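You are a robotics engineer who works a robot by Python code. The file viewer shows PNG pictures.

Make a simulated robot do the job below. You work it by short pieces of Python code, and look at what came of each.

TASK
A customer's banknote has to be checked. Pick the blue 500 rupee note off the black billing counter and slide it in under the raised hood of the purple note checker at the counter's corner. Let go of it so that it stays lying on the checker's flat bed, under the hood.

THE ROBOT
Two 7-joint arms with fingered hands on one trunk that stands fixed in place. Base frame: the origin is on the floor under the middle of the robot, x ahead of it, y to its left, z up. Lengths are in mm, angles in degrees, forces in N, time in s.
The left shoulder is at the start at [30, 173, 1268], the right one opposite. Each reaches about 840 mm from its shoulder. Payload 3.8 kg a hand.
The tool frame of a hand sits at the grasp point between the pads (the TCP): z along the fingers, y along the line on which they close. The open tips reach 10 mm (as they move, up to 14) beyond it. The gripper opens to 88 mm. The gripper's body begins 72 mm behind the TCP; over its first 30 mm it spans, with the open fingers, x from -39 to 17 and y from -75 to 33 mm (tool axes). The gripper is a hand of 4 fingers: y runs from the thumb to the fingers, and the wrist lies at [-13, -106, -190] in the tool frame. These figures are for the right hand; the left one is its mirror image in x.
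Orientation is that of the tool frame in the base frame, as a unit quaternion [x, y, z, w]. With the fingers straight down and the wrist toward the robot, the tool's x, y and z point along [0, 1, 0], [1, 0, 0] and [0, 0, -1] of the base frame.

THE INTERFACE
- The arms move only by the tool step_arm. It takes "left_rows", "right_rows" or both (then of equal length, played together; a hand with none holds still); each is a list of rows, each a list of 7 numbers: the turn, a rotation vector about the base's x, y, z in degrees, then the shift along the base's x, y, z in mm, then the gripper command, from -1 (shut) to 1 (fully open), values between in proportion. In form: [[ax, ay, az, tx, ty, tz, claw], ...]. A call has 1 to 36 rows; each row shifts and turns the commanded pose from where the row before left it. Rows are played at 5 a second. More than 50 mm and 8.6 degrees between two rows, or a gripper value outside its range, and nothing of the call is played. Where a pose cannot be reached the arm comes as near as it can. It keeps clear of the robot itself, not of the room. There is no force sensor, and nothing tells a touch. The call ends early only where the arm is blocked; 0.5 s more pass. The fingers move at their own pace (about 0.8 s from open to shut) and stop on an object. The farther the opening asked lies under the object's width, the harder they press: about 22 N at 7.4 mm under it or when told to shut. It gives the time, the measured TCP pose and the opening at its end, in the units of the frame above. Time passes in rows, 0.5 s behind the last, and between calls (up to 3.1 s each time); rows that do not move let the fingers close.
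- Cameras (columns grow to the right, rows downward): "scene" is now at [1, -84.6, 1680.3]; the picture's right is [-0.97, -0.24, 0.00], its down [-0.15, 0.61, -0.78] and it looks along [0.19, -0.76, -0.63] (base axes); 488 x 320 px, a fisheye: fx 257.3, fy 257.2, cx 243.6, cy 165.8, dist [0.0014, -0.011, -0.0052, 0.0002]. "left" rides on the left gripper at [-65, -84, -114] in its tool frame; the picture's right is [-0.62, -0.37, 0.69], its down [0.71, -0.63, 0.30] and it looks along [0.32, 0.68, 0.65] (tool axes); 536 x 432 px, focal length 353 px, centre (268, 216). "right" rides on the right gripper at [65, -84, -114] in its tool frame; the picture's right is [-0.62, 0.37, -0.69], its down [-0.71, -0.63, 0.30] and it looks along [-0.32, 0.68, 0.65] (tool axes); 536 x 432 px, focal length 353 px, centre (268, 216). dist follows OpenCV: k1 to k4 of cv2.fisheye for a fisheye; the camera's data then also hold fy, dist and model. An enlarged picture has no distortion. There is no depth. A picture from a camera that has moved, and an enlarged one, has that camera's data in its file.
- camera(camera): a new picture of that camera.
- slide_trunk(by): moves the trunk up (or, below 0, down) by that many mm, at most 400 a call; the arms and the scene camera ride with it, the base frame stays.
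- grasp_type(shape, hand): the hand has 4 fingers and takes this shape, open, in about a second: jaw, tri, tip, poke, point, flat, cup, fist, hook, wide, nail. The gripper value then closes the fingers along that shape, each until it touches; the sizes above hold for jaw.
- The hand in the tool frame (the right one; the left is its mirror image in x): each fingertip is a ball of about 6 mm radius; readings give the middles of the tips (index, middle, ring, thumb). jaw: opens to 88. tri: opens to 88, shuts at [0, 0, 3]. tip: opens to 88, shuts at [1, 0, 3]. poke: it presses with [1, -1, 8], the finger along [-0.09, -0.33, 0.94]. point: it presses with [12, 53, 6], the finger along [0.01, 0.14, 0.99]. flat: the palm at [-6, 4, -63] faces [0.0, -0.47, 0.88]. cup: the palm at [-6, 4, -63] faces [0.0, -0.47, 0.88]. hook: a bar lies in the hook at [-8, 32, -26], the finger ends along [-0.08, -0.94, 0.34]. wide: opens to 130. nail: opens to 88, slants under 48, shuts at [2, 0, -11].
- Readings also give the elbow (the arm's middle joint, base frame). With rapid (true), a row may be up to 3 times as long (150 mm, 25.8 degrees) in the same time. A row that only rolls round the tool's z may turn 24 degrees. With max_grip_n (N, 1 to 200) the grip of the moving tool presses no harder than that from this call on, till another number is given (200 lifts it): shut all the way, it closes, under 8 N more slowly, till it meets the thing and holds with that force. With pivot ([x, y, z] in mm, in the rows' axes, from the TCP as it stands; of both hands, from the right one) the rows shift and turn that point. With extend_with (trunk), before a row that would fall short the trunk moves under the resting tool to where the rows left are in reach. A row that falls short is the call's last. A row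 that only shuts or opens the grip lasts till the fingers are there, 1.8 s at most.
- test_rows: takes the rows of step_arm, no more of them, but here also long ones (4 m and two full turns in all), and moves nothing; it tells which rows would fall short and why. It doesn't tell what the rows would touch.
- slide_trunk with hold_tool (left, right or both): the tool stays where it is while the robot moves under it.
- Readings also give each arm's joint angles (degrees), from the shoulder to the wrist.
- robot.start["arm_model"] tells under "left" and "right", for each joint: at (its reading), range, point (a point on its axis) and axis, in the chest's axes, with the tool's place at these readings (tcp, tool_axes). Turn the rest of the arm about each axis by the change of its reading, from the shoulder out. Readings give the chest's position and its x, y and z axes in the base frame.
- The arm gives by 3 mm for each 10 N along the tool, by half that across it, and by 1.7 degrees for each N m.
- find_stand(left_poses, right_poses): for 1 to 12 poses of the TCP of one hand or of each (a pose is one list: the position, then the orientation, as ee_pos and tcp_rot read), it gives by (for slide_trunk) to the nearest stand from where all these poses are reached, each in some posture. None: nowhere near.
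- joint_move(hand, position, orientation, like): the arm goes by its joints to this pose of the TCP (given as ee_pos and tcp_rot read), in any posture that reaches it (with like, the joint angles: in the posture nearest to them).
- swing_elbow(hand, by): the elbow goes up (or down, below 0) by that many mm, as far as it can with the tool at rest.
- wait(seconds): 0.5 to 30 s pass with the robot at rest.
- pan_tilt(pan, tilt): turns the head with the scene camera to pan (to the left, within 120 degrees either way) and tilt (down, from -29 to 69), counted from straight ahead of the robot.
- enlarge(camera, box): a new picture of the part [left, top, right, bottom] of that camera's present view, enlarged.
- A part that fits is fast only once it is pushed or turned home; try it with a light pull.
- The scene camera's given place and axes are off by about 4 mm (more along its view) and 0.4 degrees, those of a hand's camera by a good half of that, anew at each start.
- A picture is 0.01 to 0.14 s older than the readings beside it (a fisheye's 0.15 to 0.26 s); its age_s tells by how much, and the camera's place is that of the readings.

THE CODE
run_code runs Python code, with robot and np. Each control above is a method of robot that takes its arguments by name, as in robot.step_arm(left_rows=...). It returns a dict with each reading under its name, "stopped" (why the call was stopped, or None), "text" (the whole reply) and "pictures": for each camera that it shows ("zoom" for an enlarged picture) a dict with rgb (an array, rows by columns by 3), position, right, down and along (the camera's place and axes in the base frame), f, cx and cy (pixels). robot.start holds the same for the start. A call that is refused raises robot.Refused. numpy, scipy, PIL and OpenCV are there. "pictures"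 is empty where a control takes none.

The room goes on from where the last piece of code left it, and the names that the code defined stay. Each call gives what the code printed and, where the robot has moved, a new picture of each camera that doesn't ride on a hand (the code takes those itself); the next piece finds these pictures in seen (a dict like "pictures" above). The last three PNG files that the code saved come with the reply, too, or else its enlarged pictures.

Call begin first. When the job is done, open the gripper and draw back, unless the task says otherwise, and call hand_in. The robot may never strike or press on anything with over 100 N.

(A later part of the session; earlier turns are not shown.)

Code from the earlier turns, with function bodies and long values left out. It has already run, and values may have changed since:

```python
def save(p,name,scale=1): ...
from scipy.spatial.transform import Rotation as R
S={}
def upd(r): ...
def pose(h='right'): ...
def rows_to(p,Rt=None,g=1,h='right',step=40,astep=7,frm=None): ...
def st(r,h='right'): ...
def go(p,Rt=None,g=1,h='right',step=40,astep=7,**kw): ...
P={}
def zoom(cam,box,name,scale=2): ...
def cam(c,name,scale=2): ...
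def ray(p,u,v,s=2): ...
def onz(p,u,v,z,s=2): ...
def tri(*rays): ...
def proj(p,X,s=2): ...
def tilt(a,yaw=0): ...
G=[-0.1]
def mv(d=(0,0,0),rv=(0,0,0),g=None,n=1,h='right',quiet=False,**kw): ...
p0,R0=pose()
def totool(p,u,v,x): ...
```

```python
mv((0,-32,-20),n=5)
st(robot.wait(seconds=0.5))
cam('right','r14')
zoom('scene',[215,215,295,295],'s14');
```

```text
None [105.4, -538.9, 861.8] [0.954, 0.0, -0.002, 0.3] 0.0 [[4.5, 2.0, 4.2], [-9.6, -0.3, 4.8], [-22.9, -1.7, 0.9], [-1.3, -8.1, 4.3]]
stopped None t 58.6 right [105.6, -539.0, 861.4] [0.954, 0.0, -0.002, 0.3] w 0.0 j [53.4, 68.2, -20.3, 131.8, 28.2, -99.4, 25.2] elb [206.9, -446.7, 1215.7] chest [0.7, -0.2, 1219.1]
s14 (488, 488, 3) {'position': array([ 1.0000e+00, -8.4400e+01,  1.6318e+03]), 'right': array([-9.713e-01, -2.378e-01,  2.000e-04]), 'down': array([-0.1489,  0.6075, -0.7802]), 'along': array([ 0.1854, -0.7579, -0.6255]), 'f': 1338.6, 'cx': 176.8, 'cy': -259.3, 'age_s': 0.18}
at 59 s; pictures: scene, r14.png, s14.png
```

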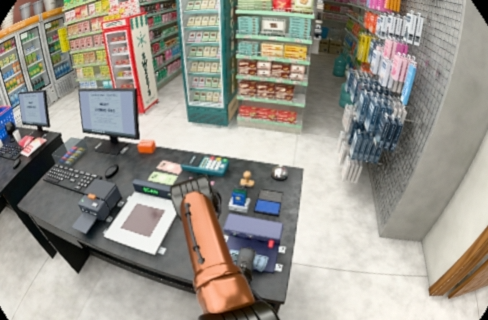

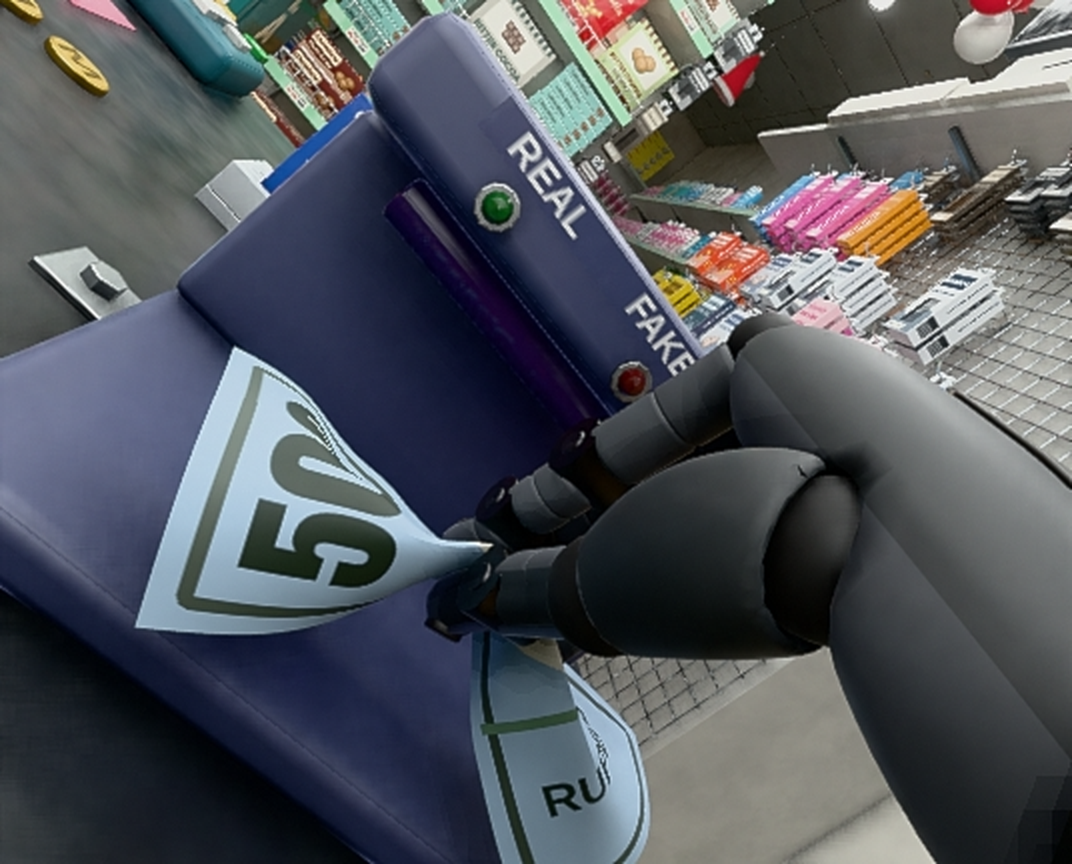

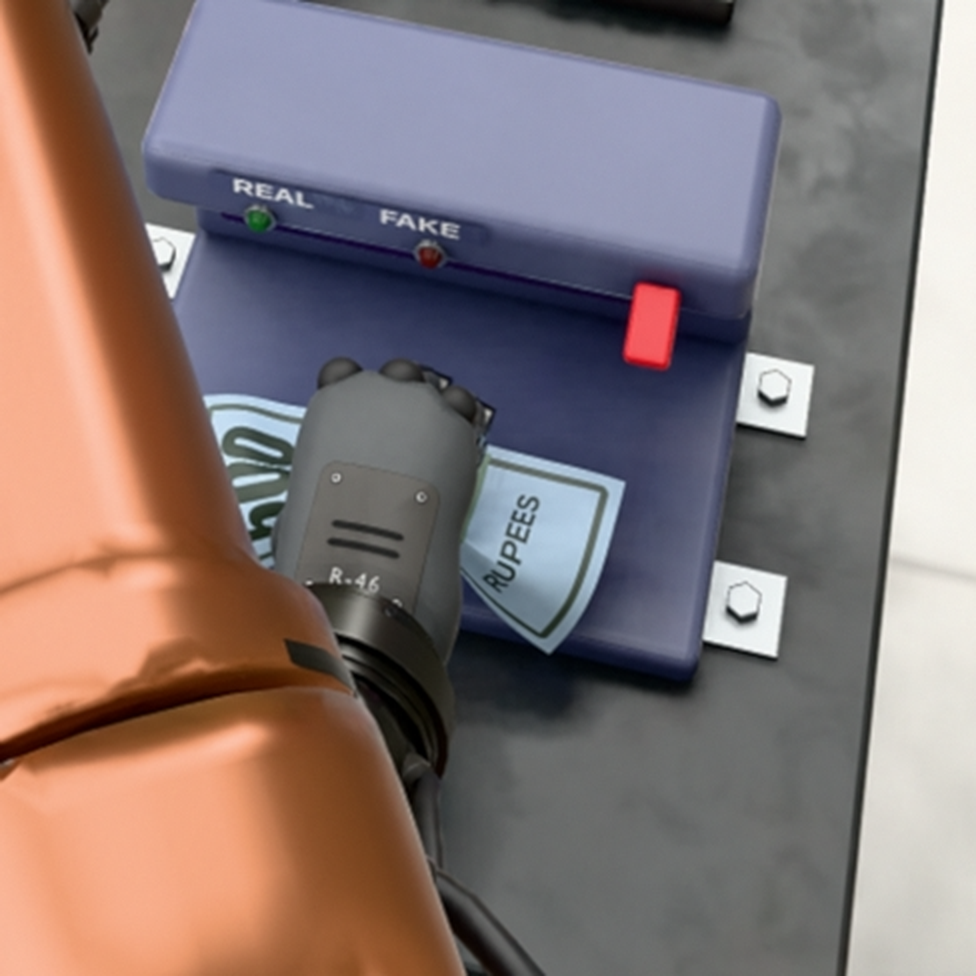

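```python
print('green',tri(ray(P['r13'],437,247),ray(P['r14'],497,207)))
print('red',tri(ray(P['r13'],557,393),ray(P['r14'],631,381)))
print('bedBL',tri(ray(P['r13'],173,310),ray(P['r14'],179,288),ray(P['r12'],560,352)))
print('bolt',tri(ray(P['r13'],108,301),ray(P['r14'],104,277),ray(P['r12'],511,347)))
print('tube low end',tri(ray(P['r13'],347,243),ray(P['r14'],385,212)))
print('hoodBFL',tri(ray(P['r13'],333,140),ray(P['r14'],372,78),ray(P['r12'],715,335)))
print('bed front edge',[onz(P['r14'],*uv,816).round(1) for uv in [(0,505),(410,830)]])
# scene: knuckle tops and red lamp, on planes
for uv in [(338,358),(400,360),(429,256)]:
    print(uv,[onz(P['s14'],*uv,z).round(1) for z in (903,925)])
# note corners: hand cam x scene cam (scene shifted into hand frame)
off=np.array([5,11,7.])
o,d=ray(P['s14'],625,482); print(onz(P['s14'],625,482,850)+off,onz(P['s14'],550,654,820)+off)
```

```text
green (array([ 161.3, -582. ,  908.9]), [0.6, 0.6])
red (array([ 102.6, -587.4,  908.4]), [0.6, 0.6])
bedBL (array([ 201. , -632.9,  817.5]), [0.8, 1.1, 0.5])
bolt (array([ 215.6, -624. ,  806.8]), [1.1, 0.8, 0.3])
tube low end (array([ 178.8, -620.8,  882.8]), [0.2, 0.2])
hoodBFL (array([ 200.3, -583.3,  905. ]), [0.9, 0.8, 0.1])
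bed front edge [array([ 180.7, -514.2,  816. ]), array([  82.1, -513.8,  816. ])]
(338, 358) [array([ 118.9, -545.8,  903. ]), array([ 115.4, -531.9,  925. ])]
(400, 360) [array([ 100.1, -549.7,  903. ]), array([  97.2, -535.7,  925. ])]
(429, 256) [array([  99.6, -588.7,  903. ]), array([  96.6, -573.5,  925. ])]
[  32.85164928 -546.62710059  857.        ] [  47.24797199 -500.95823681  827.        ]
at 59 s; pictures: none, as the robot has not moved
```

```python
mv((0,-31,-10),n=5)
mv((0,0,-11),n=3)
cam('right','r15')
zoom('scene',[215,215,295,295],'s15');
```

```text
None [106.6, -568.5, 851.3] [0.954, 0.0, -0.002, 0.3] 0.0 [[4.5, 2.0, 4.2], [-9.6, -0.3, 4.8], [-22.9, -1.7, 0.9], [-1.3, -8.1, 4.3]]
None [106.5, -568.8, 839.4] [0.954, 0.0, -0.002, 0.3] 0.0 [[5.3, 3.0, 3.4], [-9.6, -0.3, 4.8], [-22.9, -1.7, 0.9], [-1.3, -8.1, 4.3]]
s15 (488, 488, 3) {'position': array([ 1.0000e+00, -8.4400e+01,  1.6318e+03]), 'right': array([-9.713e-01, -2.378e-01,  2.000e-04]), 'down': array([-0.1488,  0.6075, -0.7803]), 'along': array([ 0.1854, -0.7579, -0.6255]), 'f': 1338.6, 'cx': 176.8, 'cy': -259.3, 'age_s': 0.178}
at 61 s; pictures: scene, r15.png, s15.png
```

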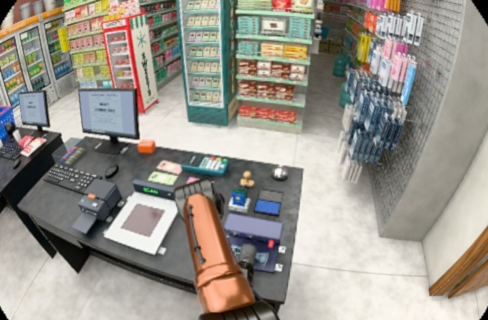

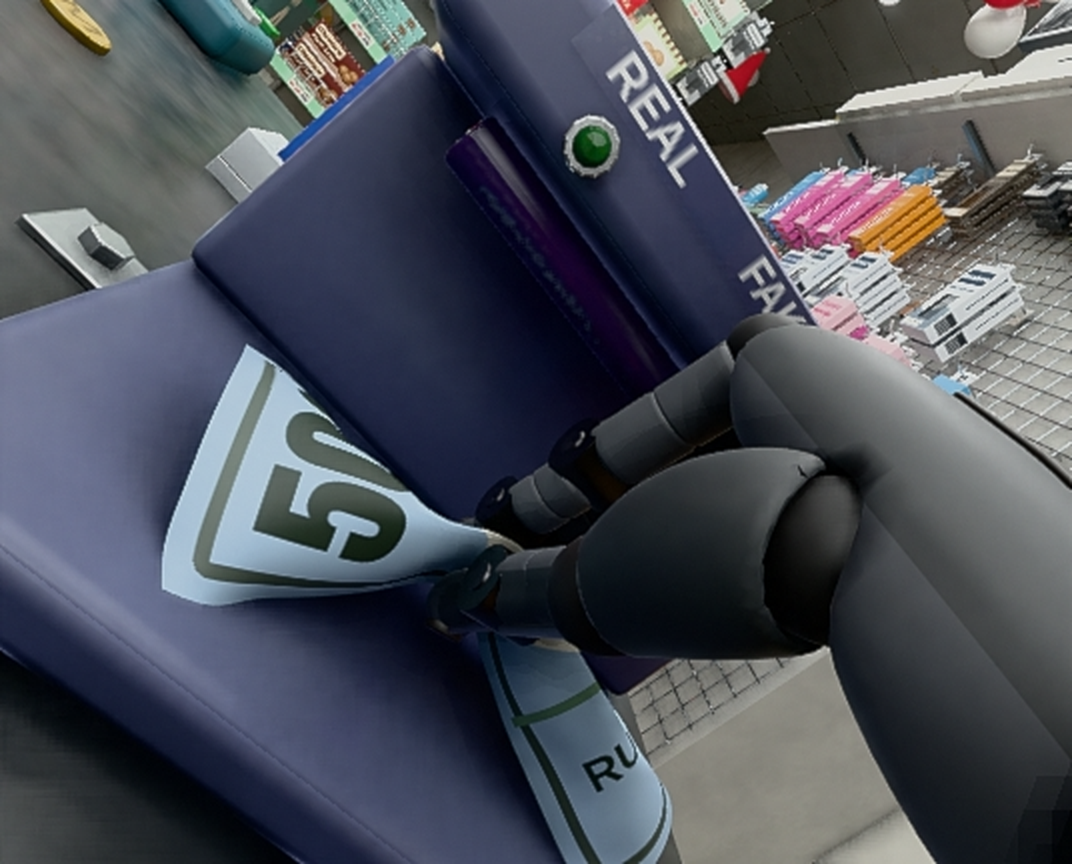

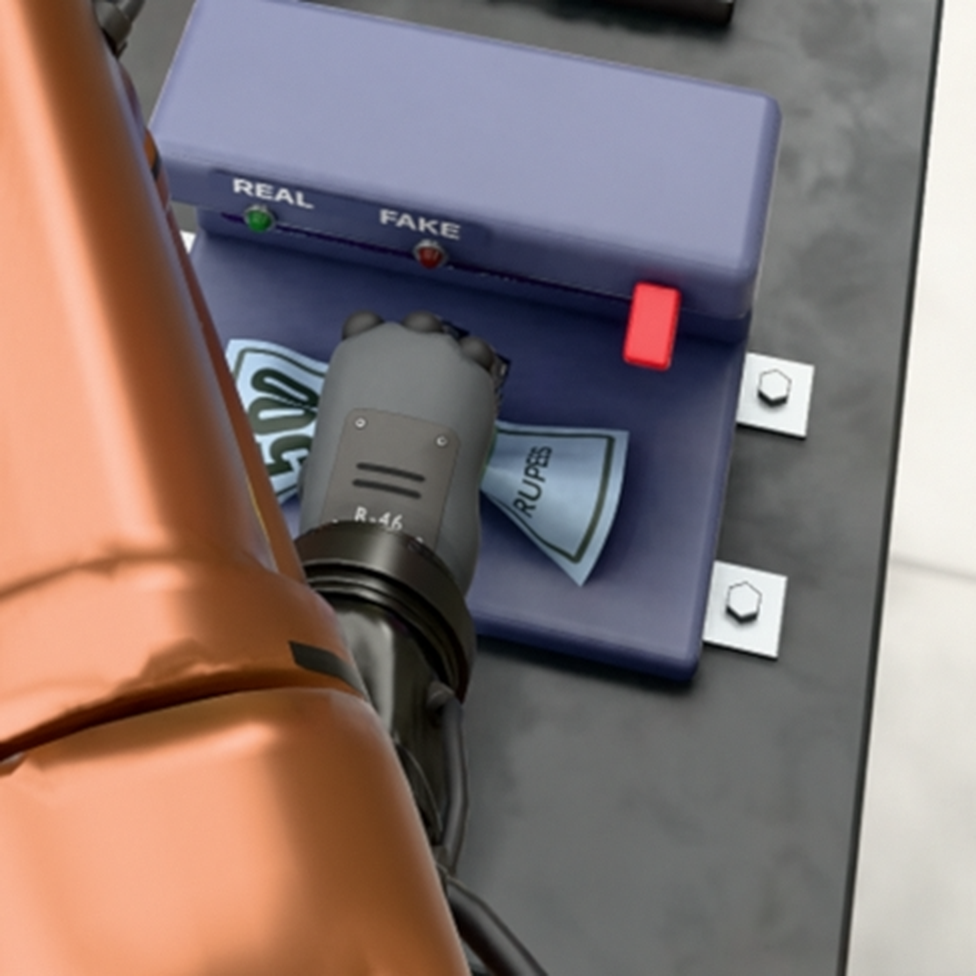

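```python
mv((0,-8,0),n=2)
mv(g=-0.7); mv(n=2)
cam('right','r16')
mv(g=-0.4); mv(n=3)
cam('right','r17')
zoom('scene',[215,215,295,295],'s17');
```

```text
None [105.7, -577.0, 841.1] [0.954, 0.0, -0.002, 0.3] 0.0 [[5.3, 3.0, 3.4], [-9.6, -0.3, 4.8], [-22.9, -1.7, 0.9], [-1.3, -8.1, 4.3]]
None [105.9, -575.9, 840.0] [0.954, 0.0, -0.001, 0.3] 12.7 [[5.1, 13.5, 2.7], [-8.6, 11.1, 3.0], [-22.7, 12.6, 0.5], [-0.4, -13.1, 1.7]]
None [105.8, -575.5, 839.5] [0.954, 0.0, -0.001, 0.3] 13.4 [[5.1, 13.5, 2.7], [-9.2, 12.2, 3.2], [-22.7, 12.6, 0.5], [-0.4, -13.1, 1.7]]
None [104.7, -574.1, 836.6] [0.955, -0.002, 0.0, 0.296] 25.7 [[5.1, 19.0, 2.8], [-8.9, 18.3, 2.6], [-22.4, 20.2, 0.5], [0.5, -18.9, 1.0]]
None [104.6, -573.9, 836.3] [0.955, -0.002, 0.0, 0.296] 26.2 [[5.1, 19.0, 2.8], [-8.8, 18.8, 2.8], [-22.4, 20.2, 0.5], [0.5, -18.9, 1.0]]
s17 (488, 488, 3) {'position': array([ 1.1000e+00, -8.4500e+01,  1.6318e+03]), 'right': array([-9.713e-01, -2.378e-01,  2.000e-04]), 'down': array([-0.1489,  0.6076, -0.7802]), 'along': array([ 0.1854, -0.7578, -0.6256]), 'f': 1338.6, 'cx': 176.8, 'cy': -259.3, 'age_s': 0.18}
at 66 s; pictures: scene, r16.png, r17.png, s17.png
```

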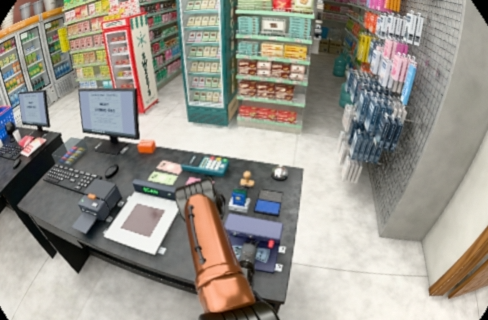

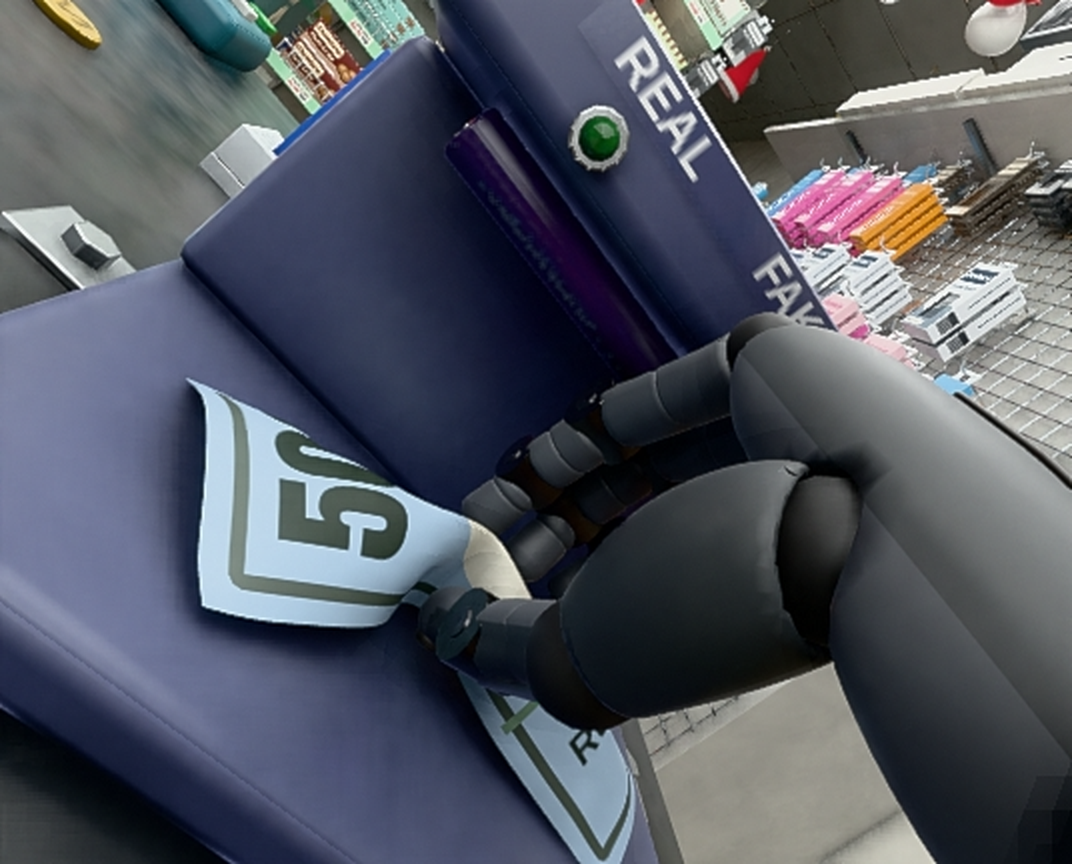

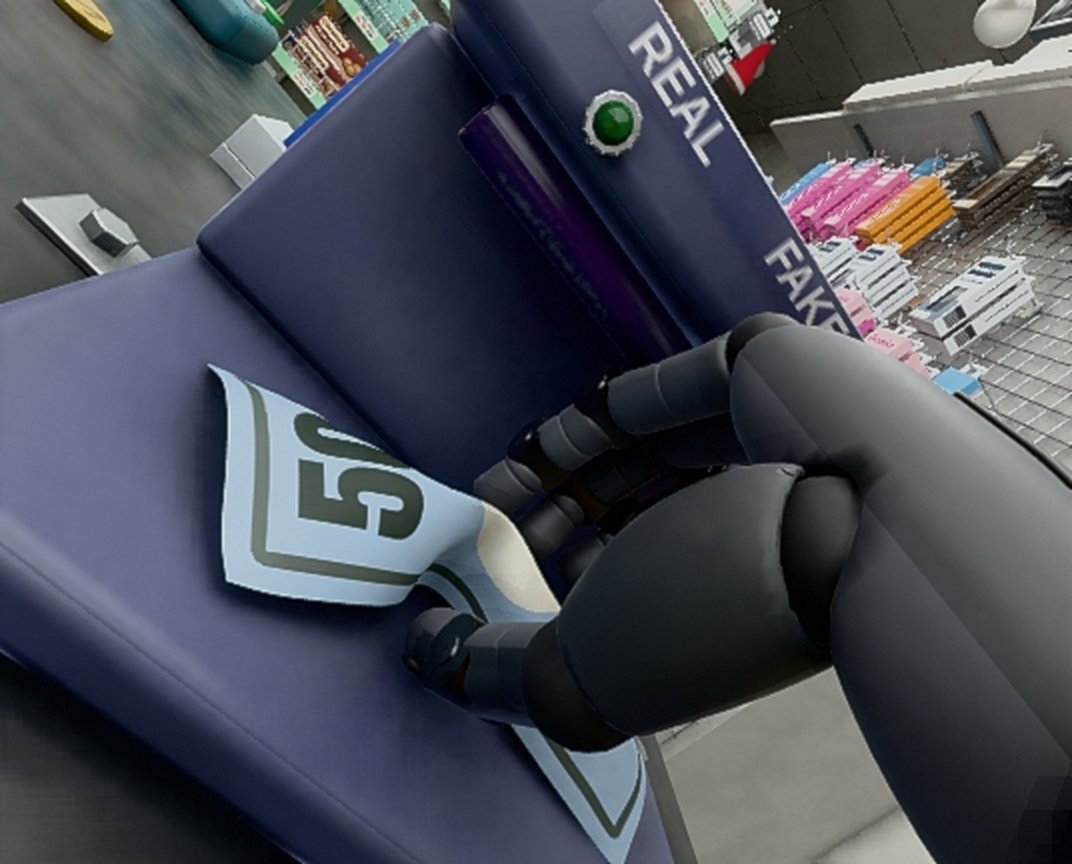

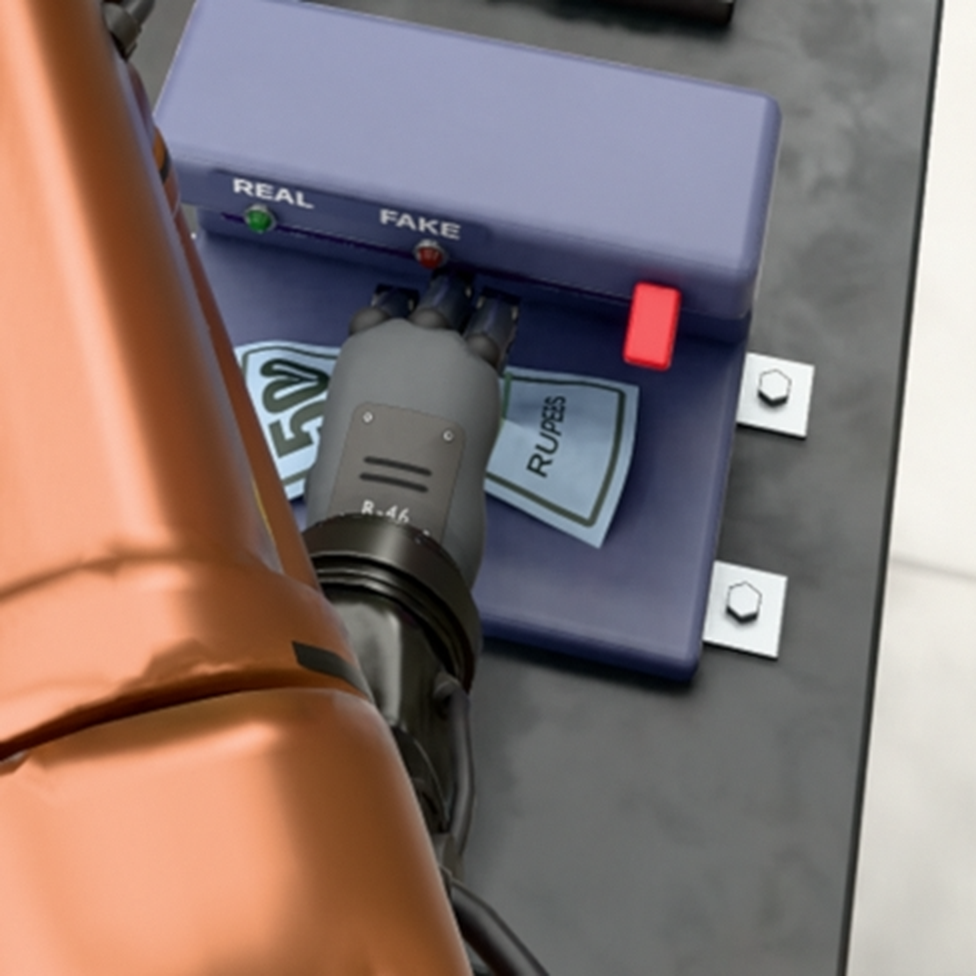

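```python
mv((0,8,0),n=2)
mv((0,14,12),n=3)
cam('right','r18')
mv((0,45,22),n=5)
cam('right','r19')
zoom('scene',[215,215,295,295],'s19');
```

```text
None [105.9, -567.6, 839.1] [0.954, -0.001, -0.001, 0.3] 28.0 [[5.1, 19.0, 2.8], [-9.1, 24.4, 4.2], [-22.4, 20.2, 0.5], [-0.4, -21.7, 2.3]]
None [106.2, -554.3, 852.6] [0.954, 0.001, -0.002, 0.3] 27.7 [[5.1, 19.0, 2.8], [-8.7, 19.7, 3.2], [-22.4, 20.2, 0.5], [0.3, -19.9, 1.4]]
None [105.4, -511.8, 873.7] [0.954, 0.001, -0.002, 0.3] 27.2 [[5.1, 19.0, 2.8], [-9.3, 19.1, 3.6], [-22.4, 20.2, 0.5], [0.3, -19.9, 1.4]]
s19 (488, 488, 3) {'position': array([ 1.100e+00, -8.440e+01,  1.632e+03]), 'right': array([-9.713e-01, -2.378e-01,  2.000e-04]), 'down': array([-0.1489,  0.6075, -0.7802]), 'along': array([ 0.1854, -0.7579, -0.6255]), 'f': 1338.6, 'cx': 176.8, 'cy': -259.3, 'age_s': 0.16}
at 69 s; pictures: scene, r18.png, r19.png, s19.png
```

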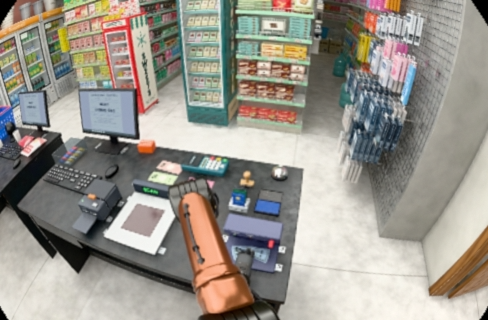

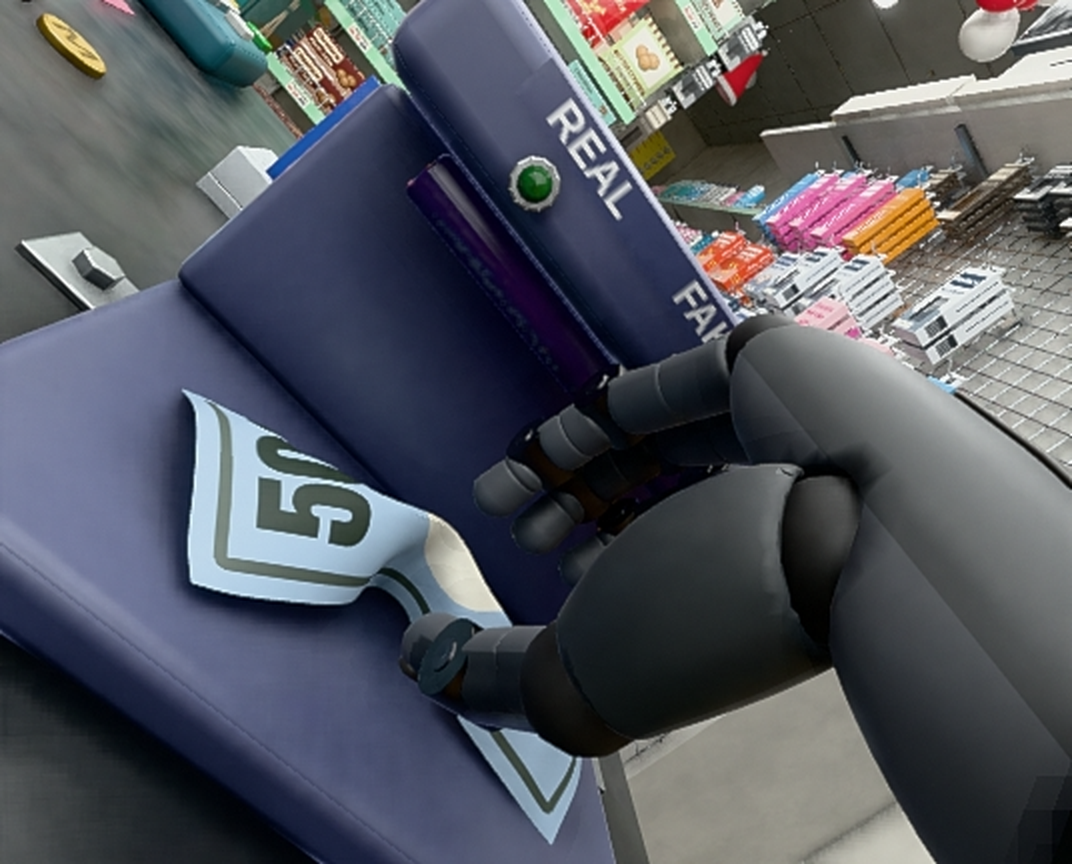

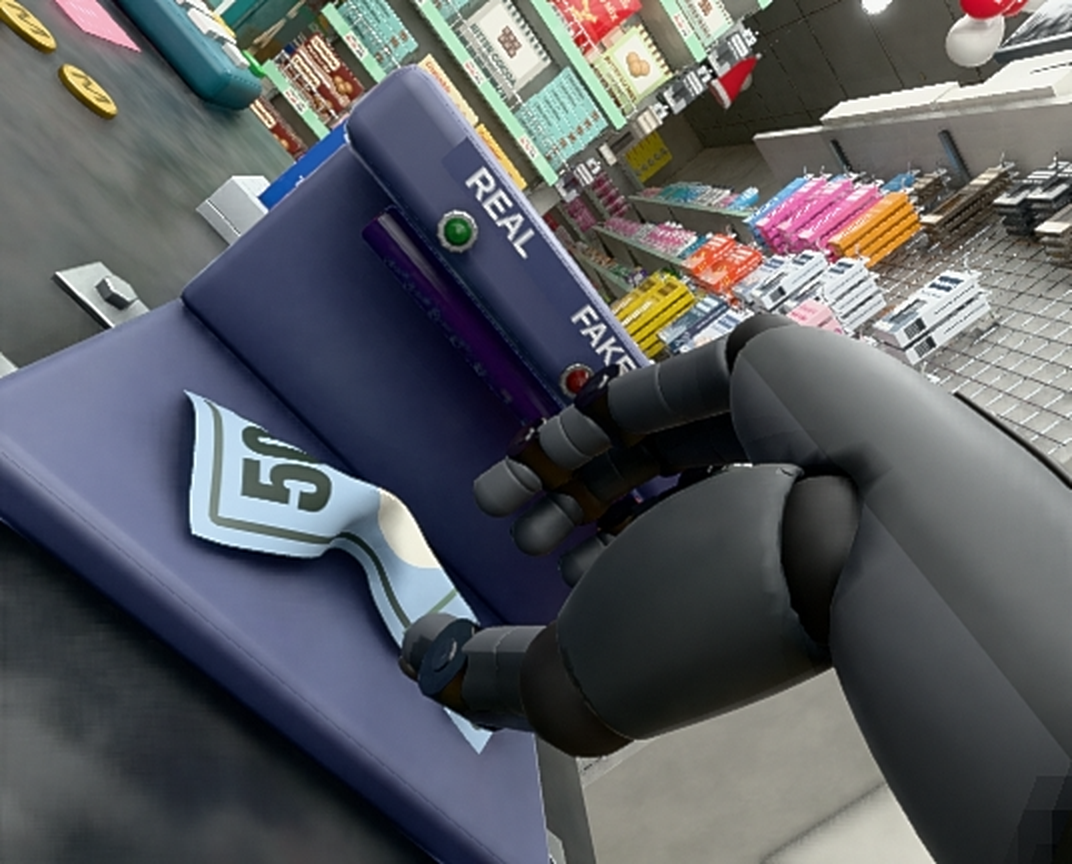

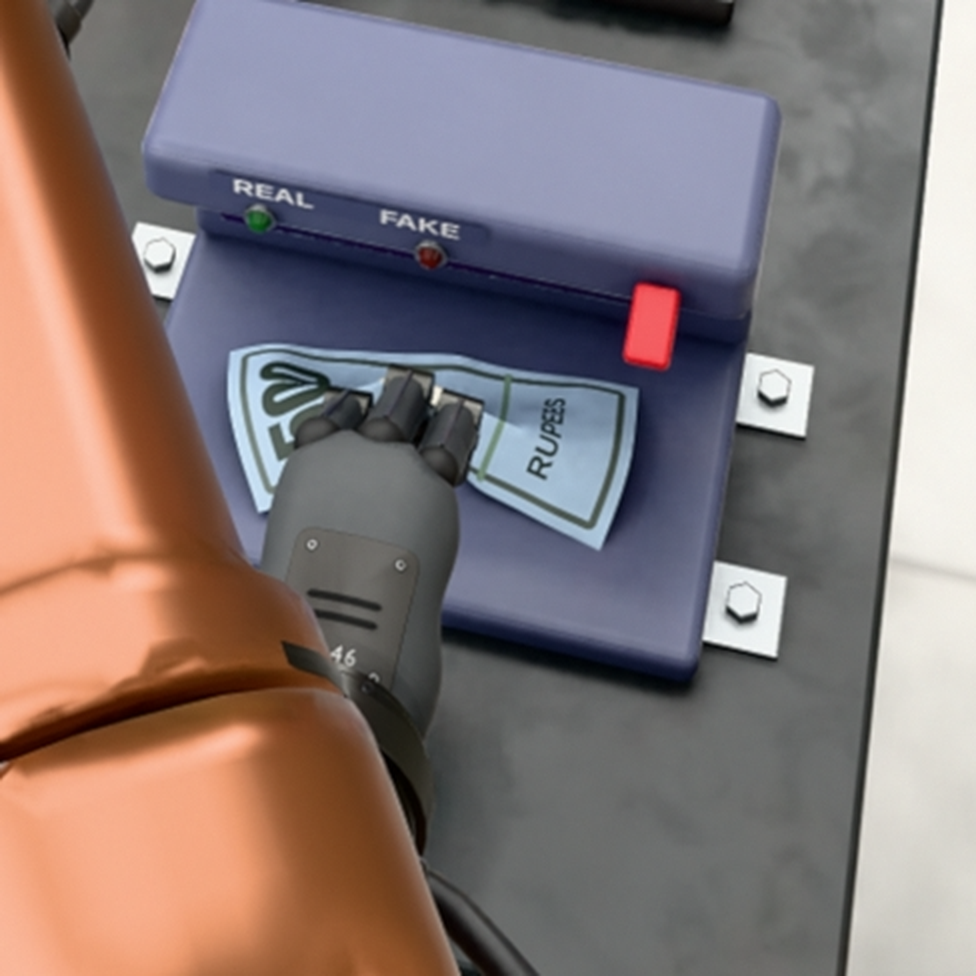

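```python
mv((-60,25,10),n=4)
cam('right','r20')
zoom('right',[60,150,300,420],'r20z')
zoom('scene',[220,225,280,285],'s20');
```

```text
None [46.0, -484.9, 883.5] [0.954, 0.002, 0.0, 0.3] 27.2 [[5.1, 19.0, 2.8], [-9.3, 19.1, 3.6], [-22.4, 20.2, 0.5], [0.3, -19.9, 1.4]]
r20z (432, 536, 3) {'position': array([ 111.4, -351.3,  931.6]), 'right': array([-0.6171,  0.0933,  0.7813]), 'down': array([-0.717 ,  0.3424, -0.6071]), 'along': array([-0.3242, -0.9349, -0.1444]), 'f': 564.7, 'cx': 408.8, 'cy': 105.6, 'age_s': 0.024}
s20 (488, 488, 3) {'position': array([ 1.0000e+00, -8.4300e+01,  1.6316e+03]), 'right': array([-9.713e-01, -2.378e-01,  2.000e-04]), 'down': array([-0.1489,  0.6075, -0.7803]), 'along': array([ 0.1854, -0.7579, -0.6254]), 'f': 1813.6, 'cx': 194.2, 'cy': -425.2, 'age_s': 0.176}
at 70 s; pictures: scene, r20.png, r20z.png, s20.png
```

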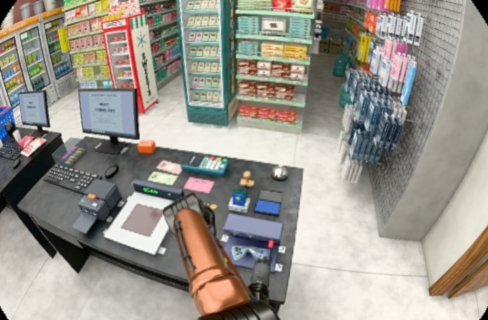

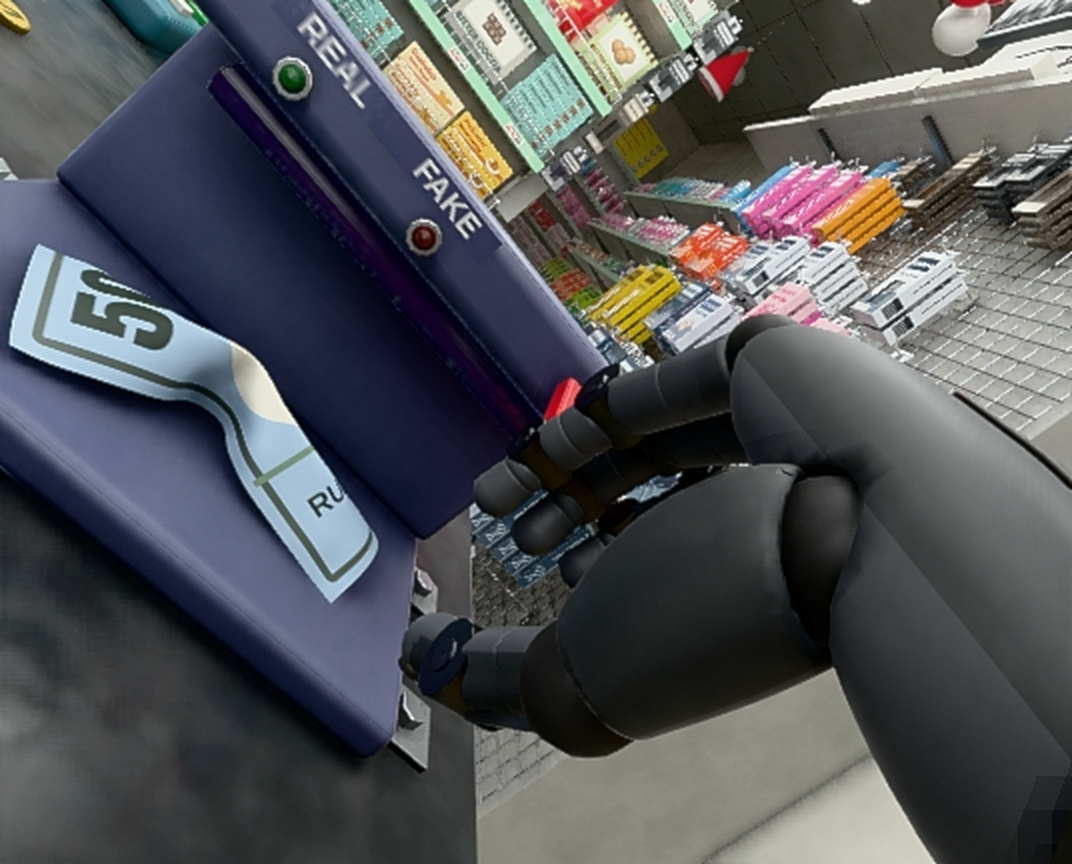

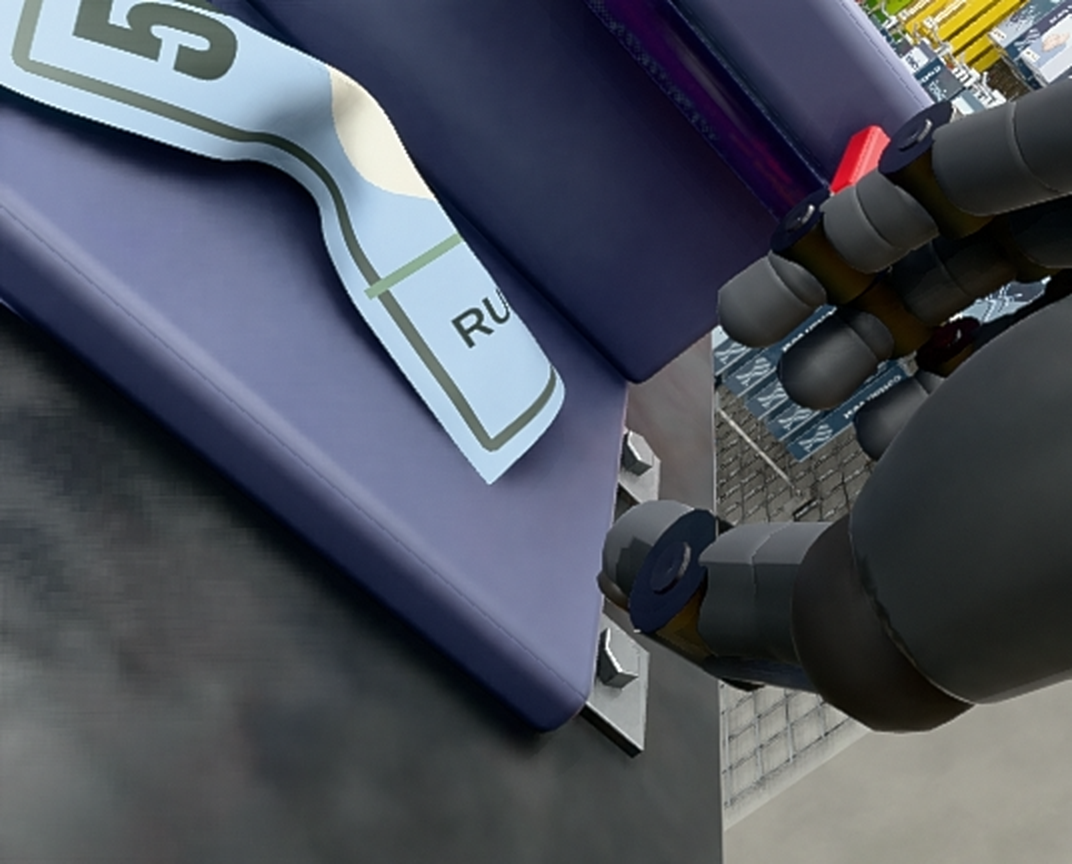

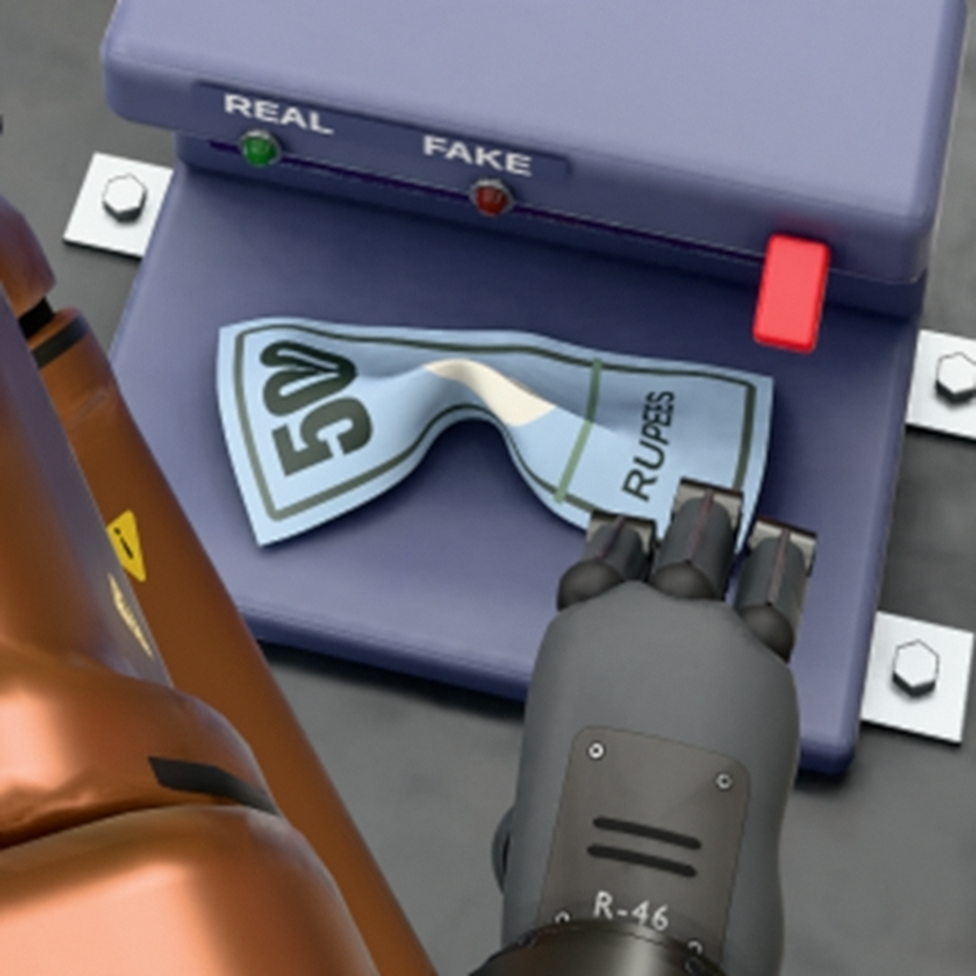

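```python
def sray(n,u,v):
    o,d=ray(P[n],u,v); return o+np.array([5,11,7.]),d
print('chk lamp',tri(sray('s20',491,198),ray(P['r20'],423,238)),tri(sray('s20',259,149),ray(P['r20'],292,77),ray(P['r19'],456,231)))
print('farL',tri(sray('s20',219,328),ray(P['r20'],38,244),ray(P['r19'],184,391)))
print('nearL',tri(sray('s20',260,546),ray(P['r20'],10,345),ray(P['r19'],191,535)))
print('nearR',tri(sray('s19',600,550),ray(P['r20'],331,602),ray(P['r19'],481,752)))
print('near mid',tri(sray('s20',485,420),ray(P['r20'],205,408)))
print('ridge',tri(sray('s20',440,362),ray(P['r20'],232,343),ray(P['r19'],382,490)))
print('green line near',tri(sray('s20',558,500),ray(P['r20'],257,484)))
for uv in [(773,378),(598,355),(500,332),(300,319)]:
    o,d=sray('s20',*uv); print('far edge',(o+d*(819-o[2])/d[2]).round(1))
print('bed corners',onz(P['r20'],415,538,818).round(1),onz(P['r20'],58,178,818).round(1))
mv((60,30,20),rv=(25,0,0),n=6)
r=upd(robot.grasp_type(shape='flat',hand='right')); st(r); print(r['right_fingertips']); G[0]=1
cam('right','r21');
```

```text
chk lamp (array([ 105. , -578.4,  909.2]), [0.4, 0.4]) (array([ 161.9, -579. ,  908.9]), [0.3, 1.0, 0.9])
farL (array([ 177.5, -588.7,  814.4]), [0.3, 1.0, 0.9])
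nearL (array([ 150.5, -530.6,  818.4]), [0.5, 1.4, 1.2])
nearR (array([  39.7, -547.9,  814.4]), [1.7, 1.5, 0.8])
near mid (array([ 106.7, -576.6,  819.5]), [2.6, 2.6])
ridge (array([ 117.7, -576.5,  841.1]), [1.9, 1.5, 0.9])
green line near (array([  82.1, -557. ,  823.2]), [0.7, 0.7])
far edge [  35.6 -605.3  819. ]
far edge [  80.1 -601.2  819. ]
far edge [ 105.8 -601.8  819. ]
far edge [ 156.7 -593.3  819. ]
bed corners [  11.5 -627.8  818. ] [ 199.4 -631.2  818. ]
None [60.7, -478.8, 887.8] [0.969, -0.003, -0.002, 0.249] 27.2 [[5.1, 19.0, 2.8], [-9.3, 19.1, 3.6], [-22.4, 20.2, 0.5], [0.3, -19.9, 1.4]]
stopped None t 72.0 right [60.9, -478.6, 887.9] [0.968, -0.003, -0.002, 0.249] w 0.1 j [43.5, 74.4, -32.3, 146.4, 29.4, -101.3, 45.2] elb [247.1, -411.5, 1196.8] chest [0.7, -0.2, 1218.8]
[[8.6, 77.7, -16.6], [-9.1, 83.9, -10.5], [-26.2, 75.7, -13.6], [39.4, 43.7, -38.8]]
at 72 s; pictures: scene, r21.png
```

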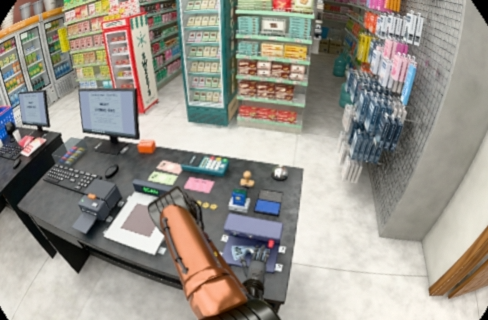

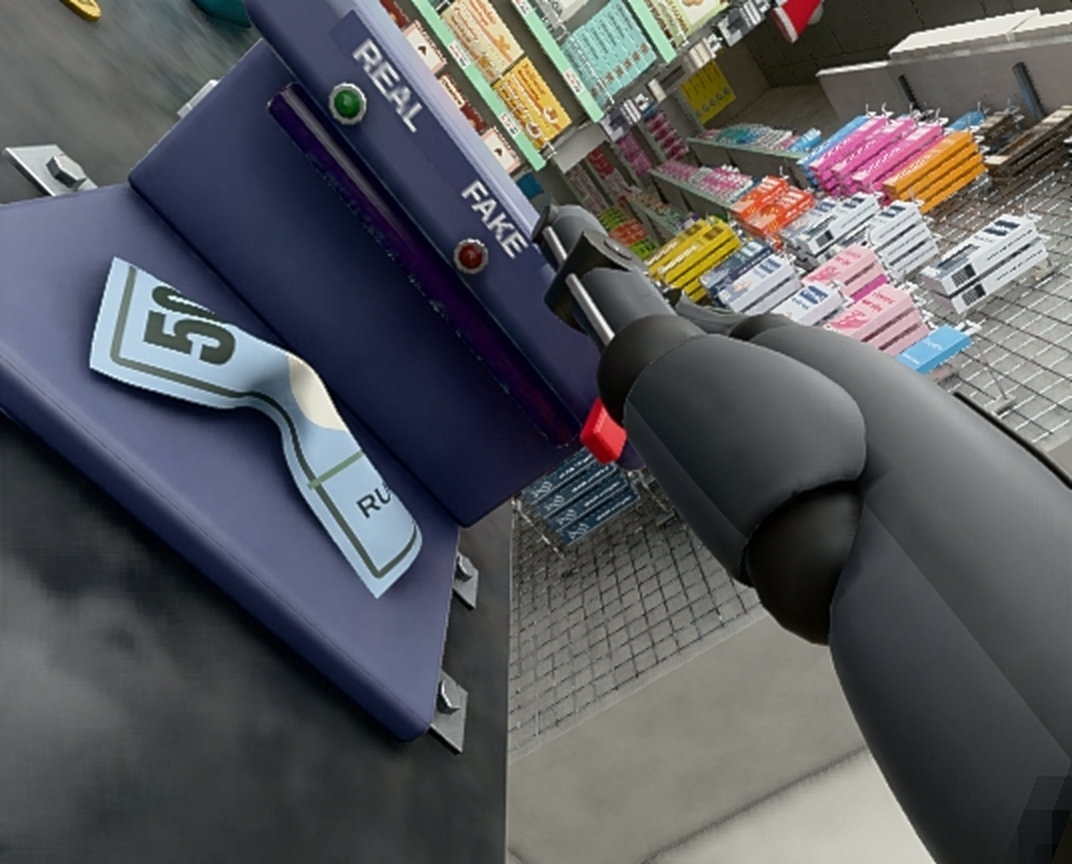

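```python
r=upd(robot.slide_trunk(by=90,hold_tool='right')); st(r); print(r['text'][:300])
def tips():
    p0,R0=pose(); return (p0+R0.apply(np.array(S['right_fingertips']))).round(1)
print(tips())
rows=rows_to([120,-450,870],tilt(10))
print(robot.test_rows(right_rows=rows)['text'])
```

```text
stopped None t 74.0 right [60.4, -477.7, 887.3] [0.969, -0.003, -0.002, 0.249] w 0.1 j [47.5, 86.8, -27.5, 129.6, 33.8, -98.3, 42.4] elb [236.5, -407.0, 1210.1] chest [1.2, -0.3, 1307.5]
time_s: 74.0
left_ee_pos: [399.2, 252.0, 1089.3]
left_tcp_rot: [0.707, 0.707, 0.0, 0.0]
left_width: 87.7
left_shape: jaw
left_fingertips: [[-4.9, 48.5, 1.7], [9.2, 50.2, 3.4], [22.7, 49.8, -0.1], [0.5, -50.1, 1.1]]
left_joint angles: [0.2, 25.5, -21.8, 140.0, -9.3, -25.5, -13.5]
left_elbow: [198.4, 
[[  70.8 -538.8  945.8]
 [  51.1 -547.3  944.5]
 [  33.1 -539.   944.3]
 [  95.7 -500.9  945.6]]
every row is in reach
right fingertips at the last pose, as now bent (base frame): [[130.0, -528.0, 907.0], [112.0, -536.0, 903.0], [93.0, -528.0, 905.0], [155.0, -491.0, 918.0]]
at 74 s; pictures: scene
```

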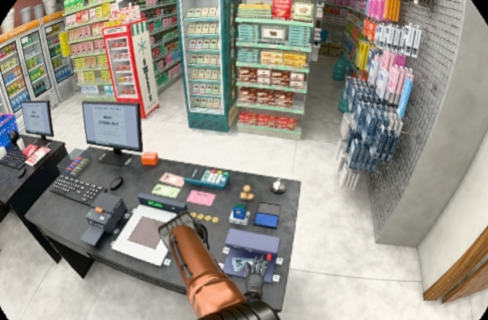

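```python
Rf=R.from_euler('y',5,degrees=True)*tilt(22)
TIP=np.array([-9.1,83.9,-10.5])
print(Rf.apply(np.array(S['right_fingertips'])).round(1), Rf.apply([65,-84,-114]).round(),Rf.apply([[17,-75,-72],[-39,-75,-72]]).round())
def tipgo(t,Rt=None,step=15,astep=4,**kw):
    Rt=Rf if Rt is None else Rt
    rows=rows_to(np.array(t,float)-Rt.apply(TIP),Rt,g=1,step=step,astep=astep)
    tx=robot.test_rows(right_rows=rows)['text']
    if not tx.startswith('every row'): print(tx); raise SystemExit('not in reach')
    r=upd(robot.step_arm(right_rows=rows,**kw)); print(r['stopped'],r['right_ee_pos'],r['right_joint angles'],'tips',tips().tolist()); return r
tipgo([100,-525,930])
tipgo([100,-520,860])
tipgo([85,-590,858])
cam('right','r22')
zoom('scene',[218,235,288,305],'s22');
```

```text
[[ 15.1 -67.6  49.7]
 [ -4.7 -76.   49.1]
 [-22.6 -67.8  51.4]
 [ 40.  -29.8  52. ]] [ 71. 121.  68.] [[ 20.  97.  37.]
 [-35.  97.  42.]]
None [105.9, -451.3, 889.1] [39.9, 80.2, -22.3, 133.2, 37.9, -88.2, 32.8] tips [[121.2, -518.9, 938.7], [101.3, -527.3, 938.1], [83.5, -519.2, 940.5], [146.0, -481.1, 940.9]]
None [106.2, -446.8, 817.6] [42.7, 91.0, -20.8, 119.3, 39.6, -86.2, 31.2] tips [[121.0, -514.4, 867.3], [101.2, -522.8, 866.6], [83.3, -514.7, 868.8], [145.9, -476.6, 869.8]]
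None [89.9, -517.2, 814.9] [47.5, 87.2, -27.6, 113.4, 31.7, -78.1, 29.4] tips [[105.2, -584.7, 864.6], [85.4, -593.1, 864.0], [67.5, -585.0, 866.4], [130.0, -546.9, 866.8]]
s22 (488, 488, 3) {'position': array([ 1.0000e+00, -8.4500e+01,  1.7208e+03]), 'right': array([-9.713e-01, -2.378e-01,  2.000e-04]), 'down': array([-0.1489,  0.6075, -0.7802]), 'along': array([ 0.1854, -0.7579, -0.6255]), 'f': 1465.9, 'cx': 182.8, 'cy': -404.4, 'age_s': 0.185}
at 78 s; pictures: scene, r22.png, s22.png
```

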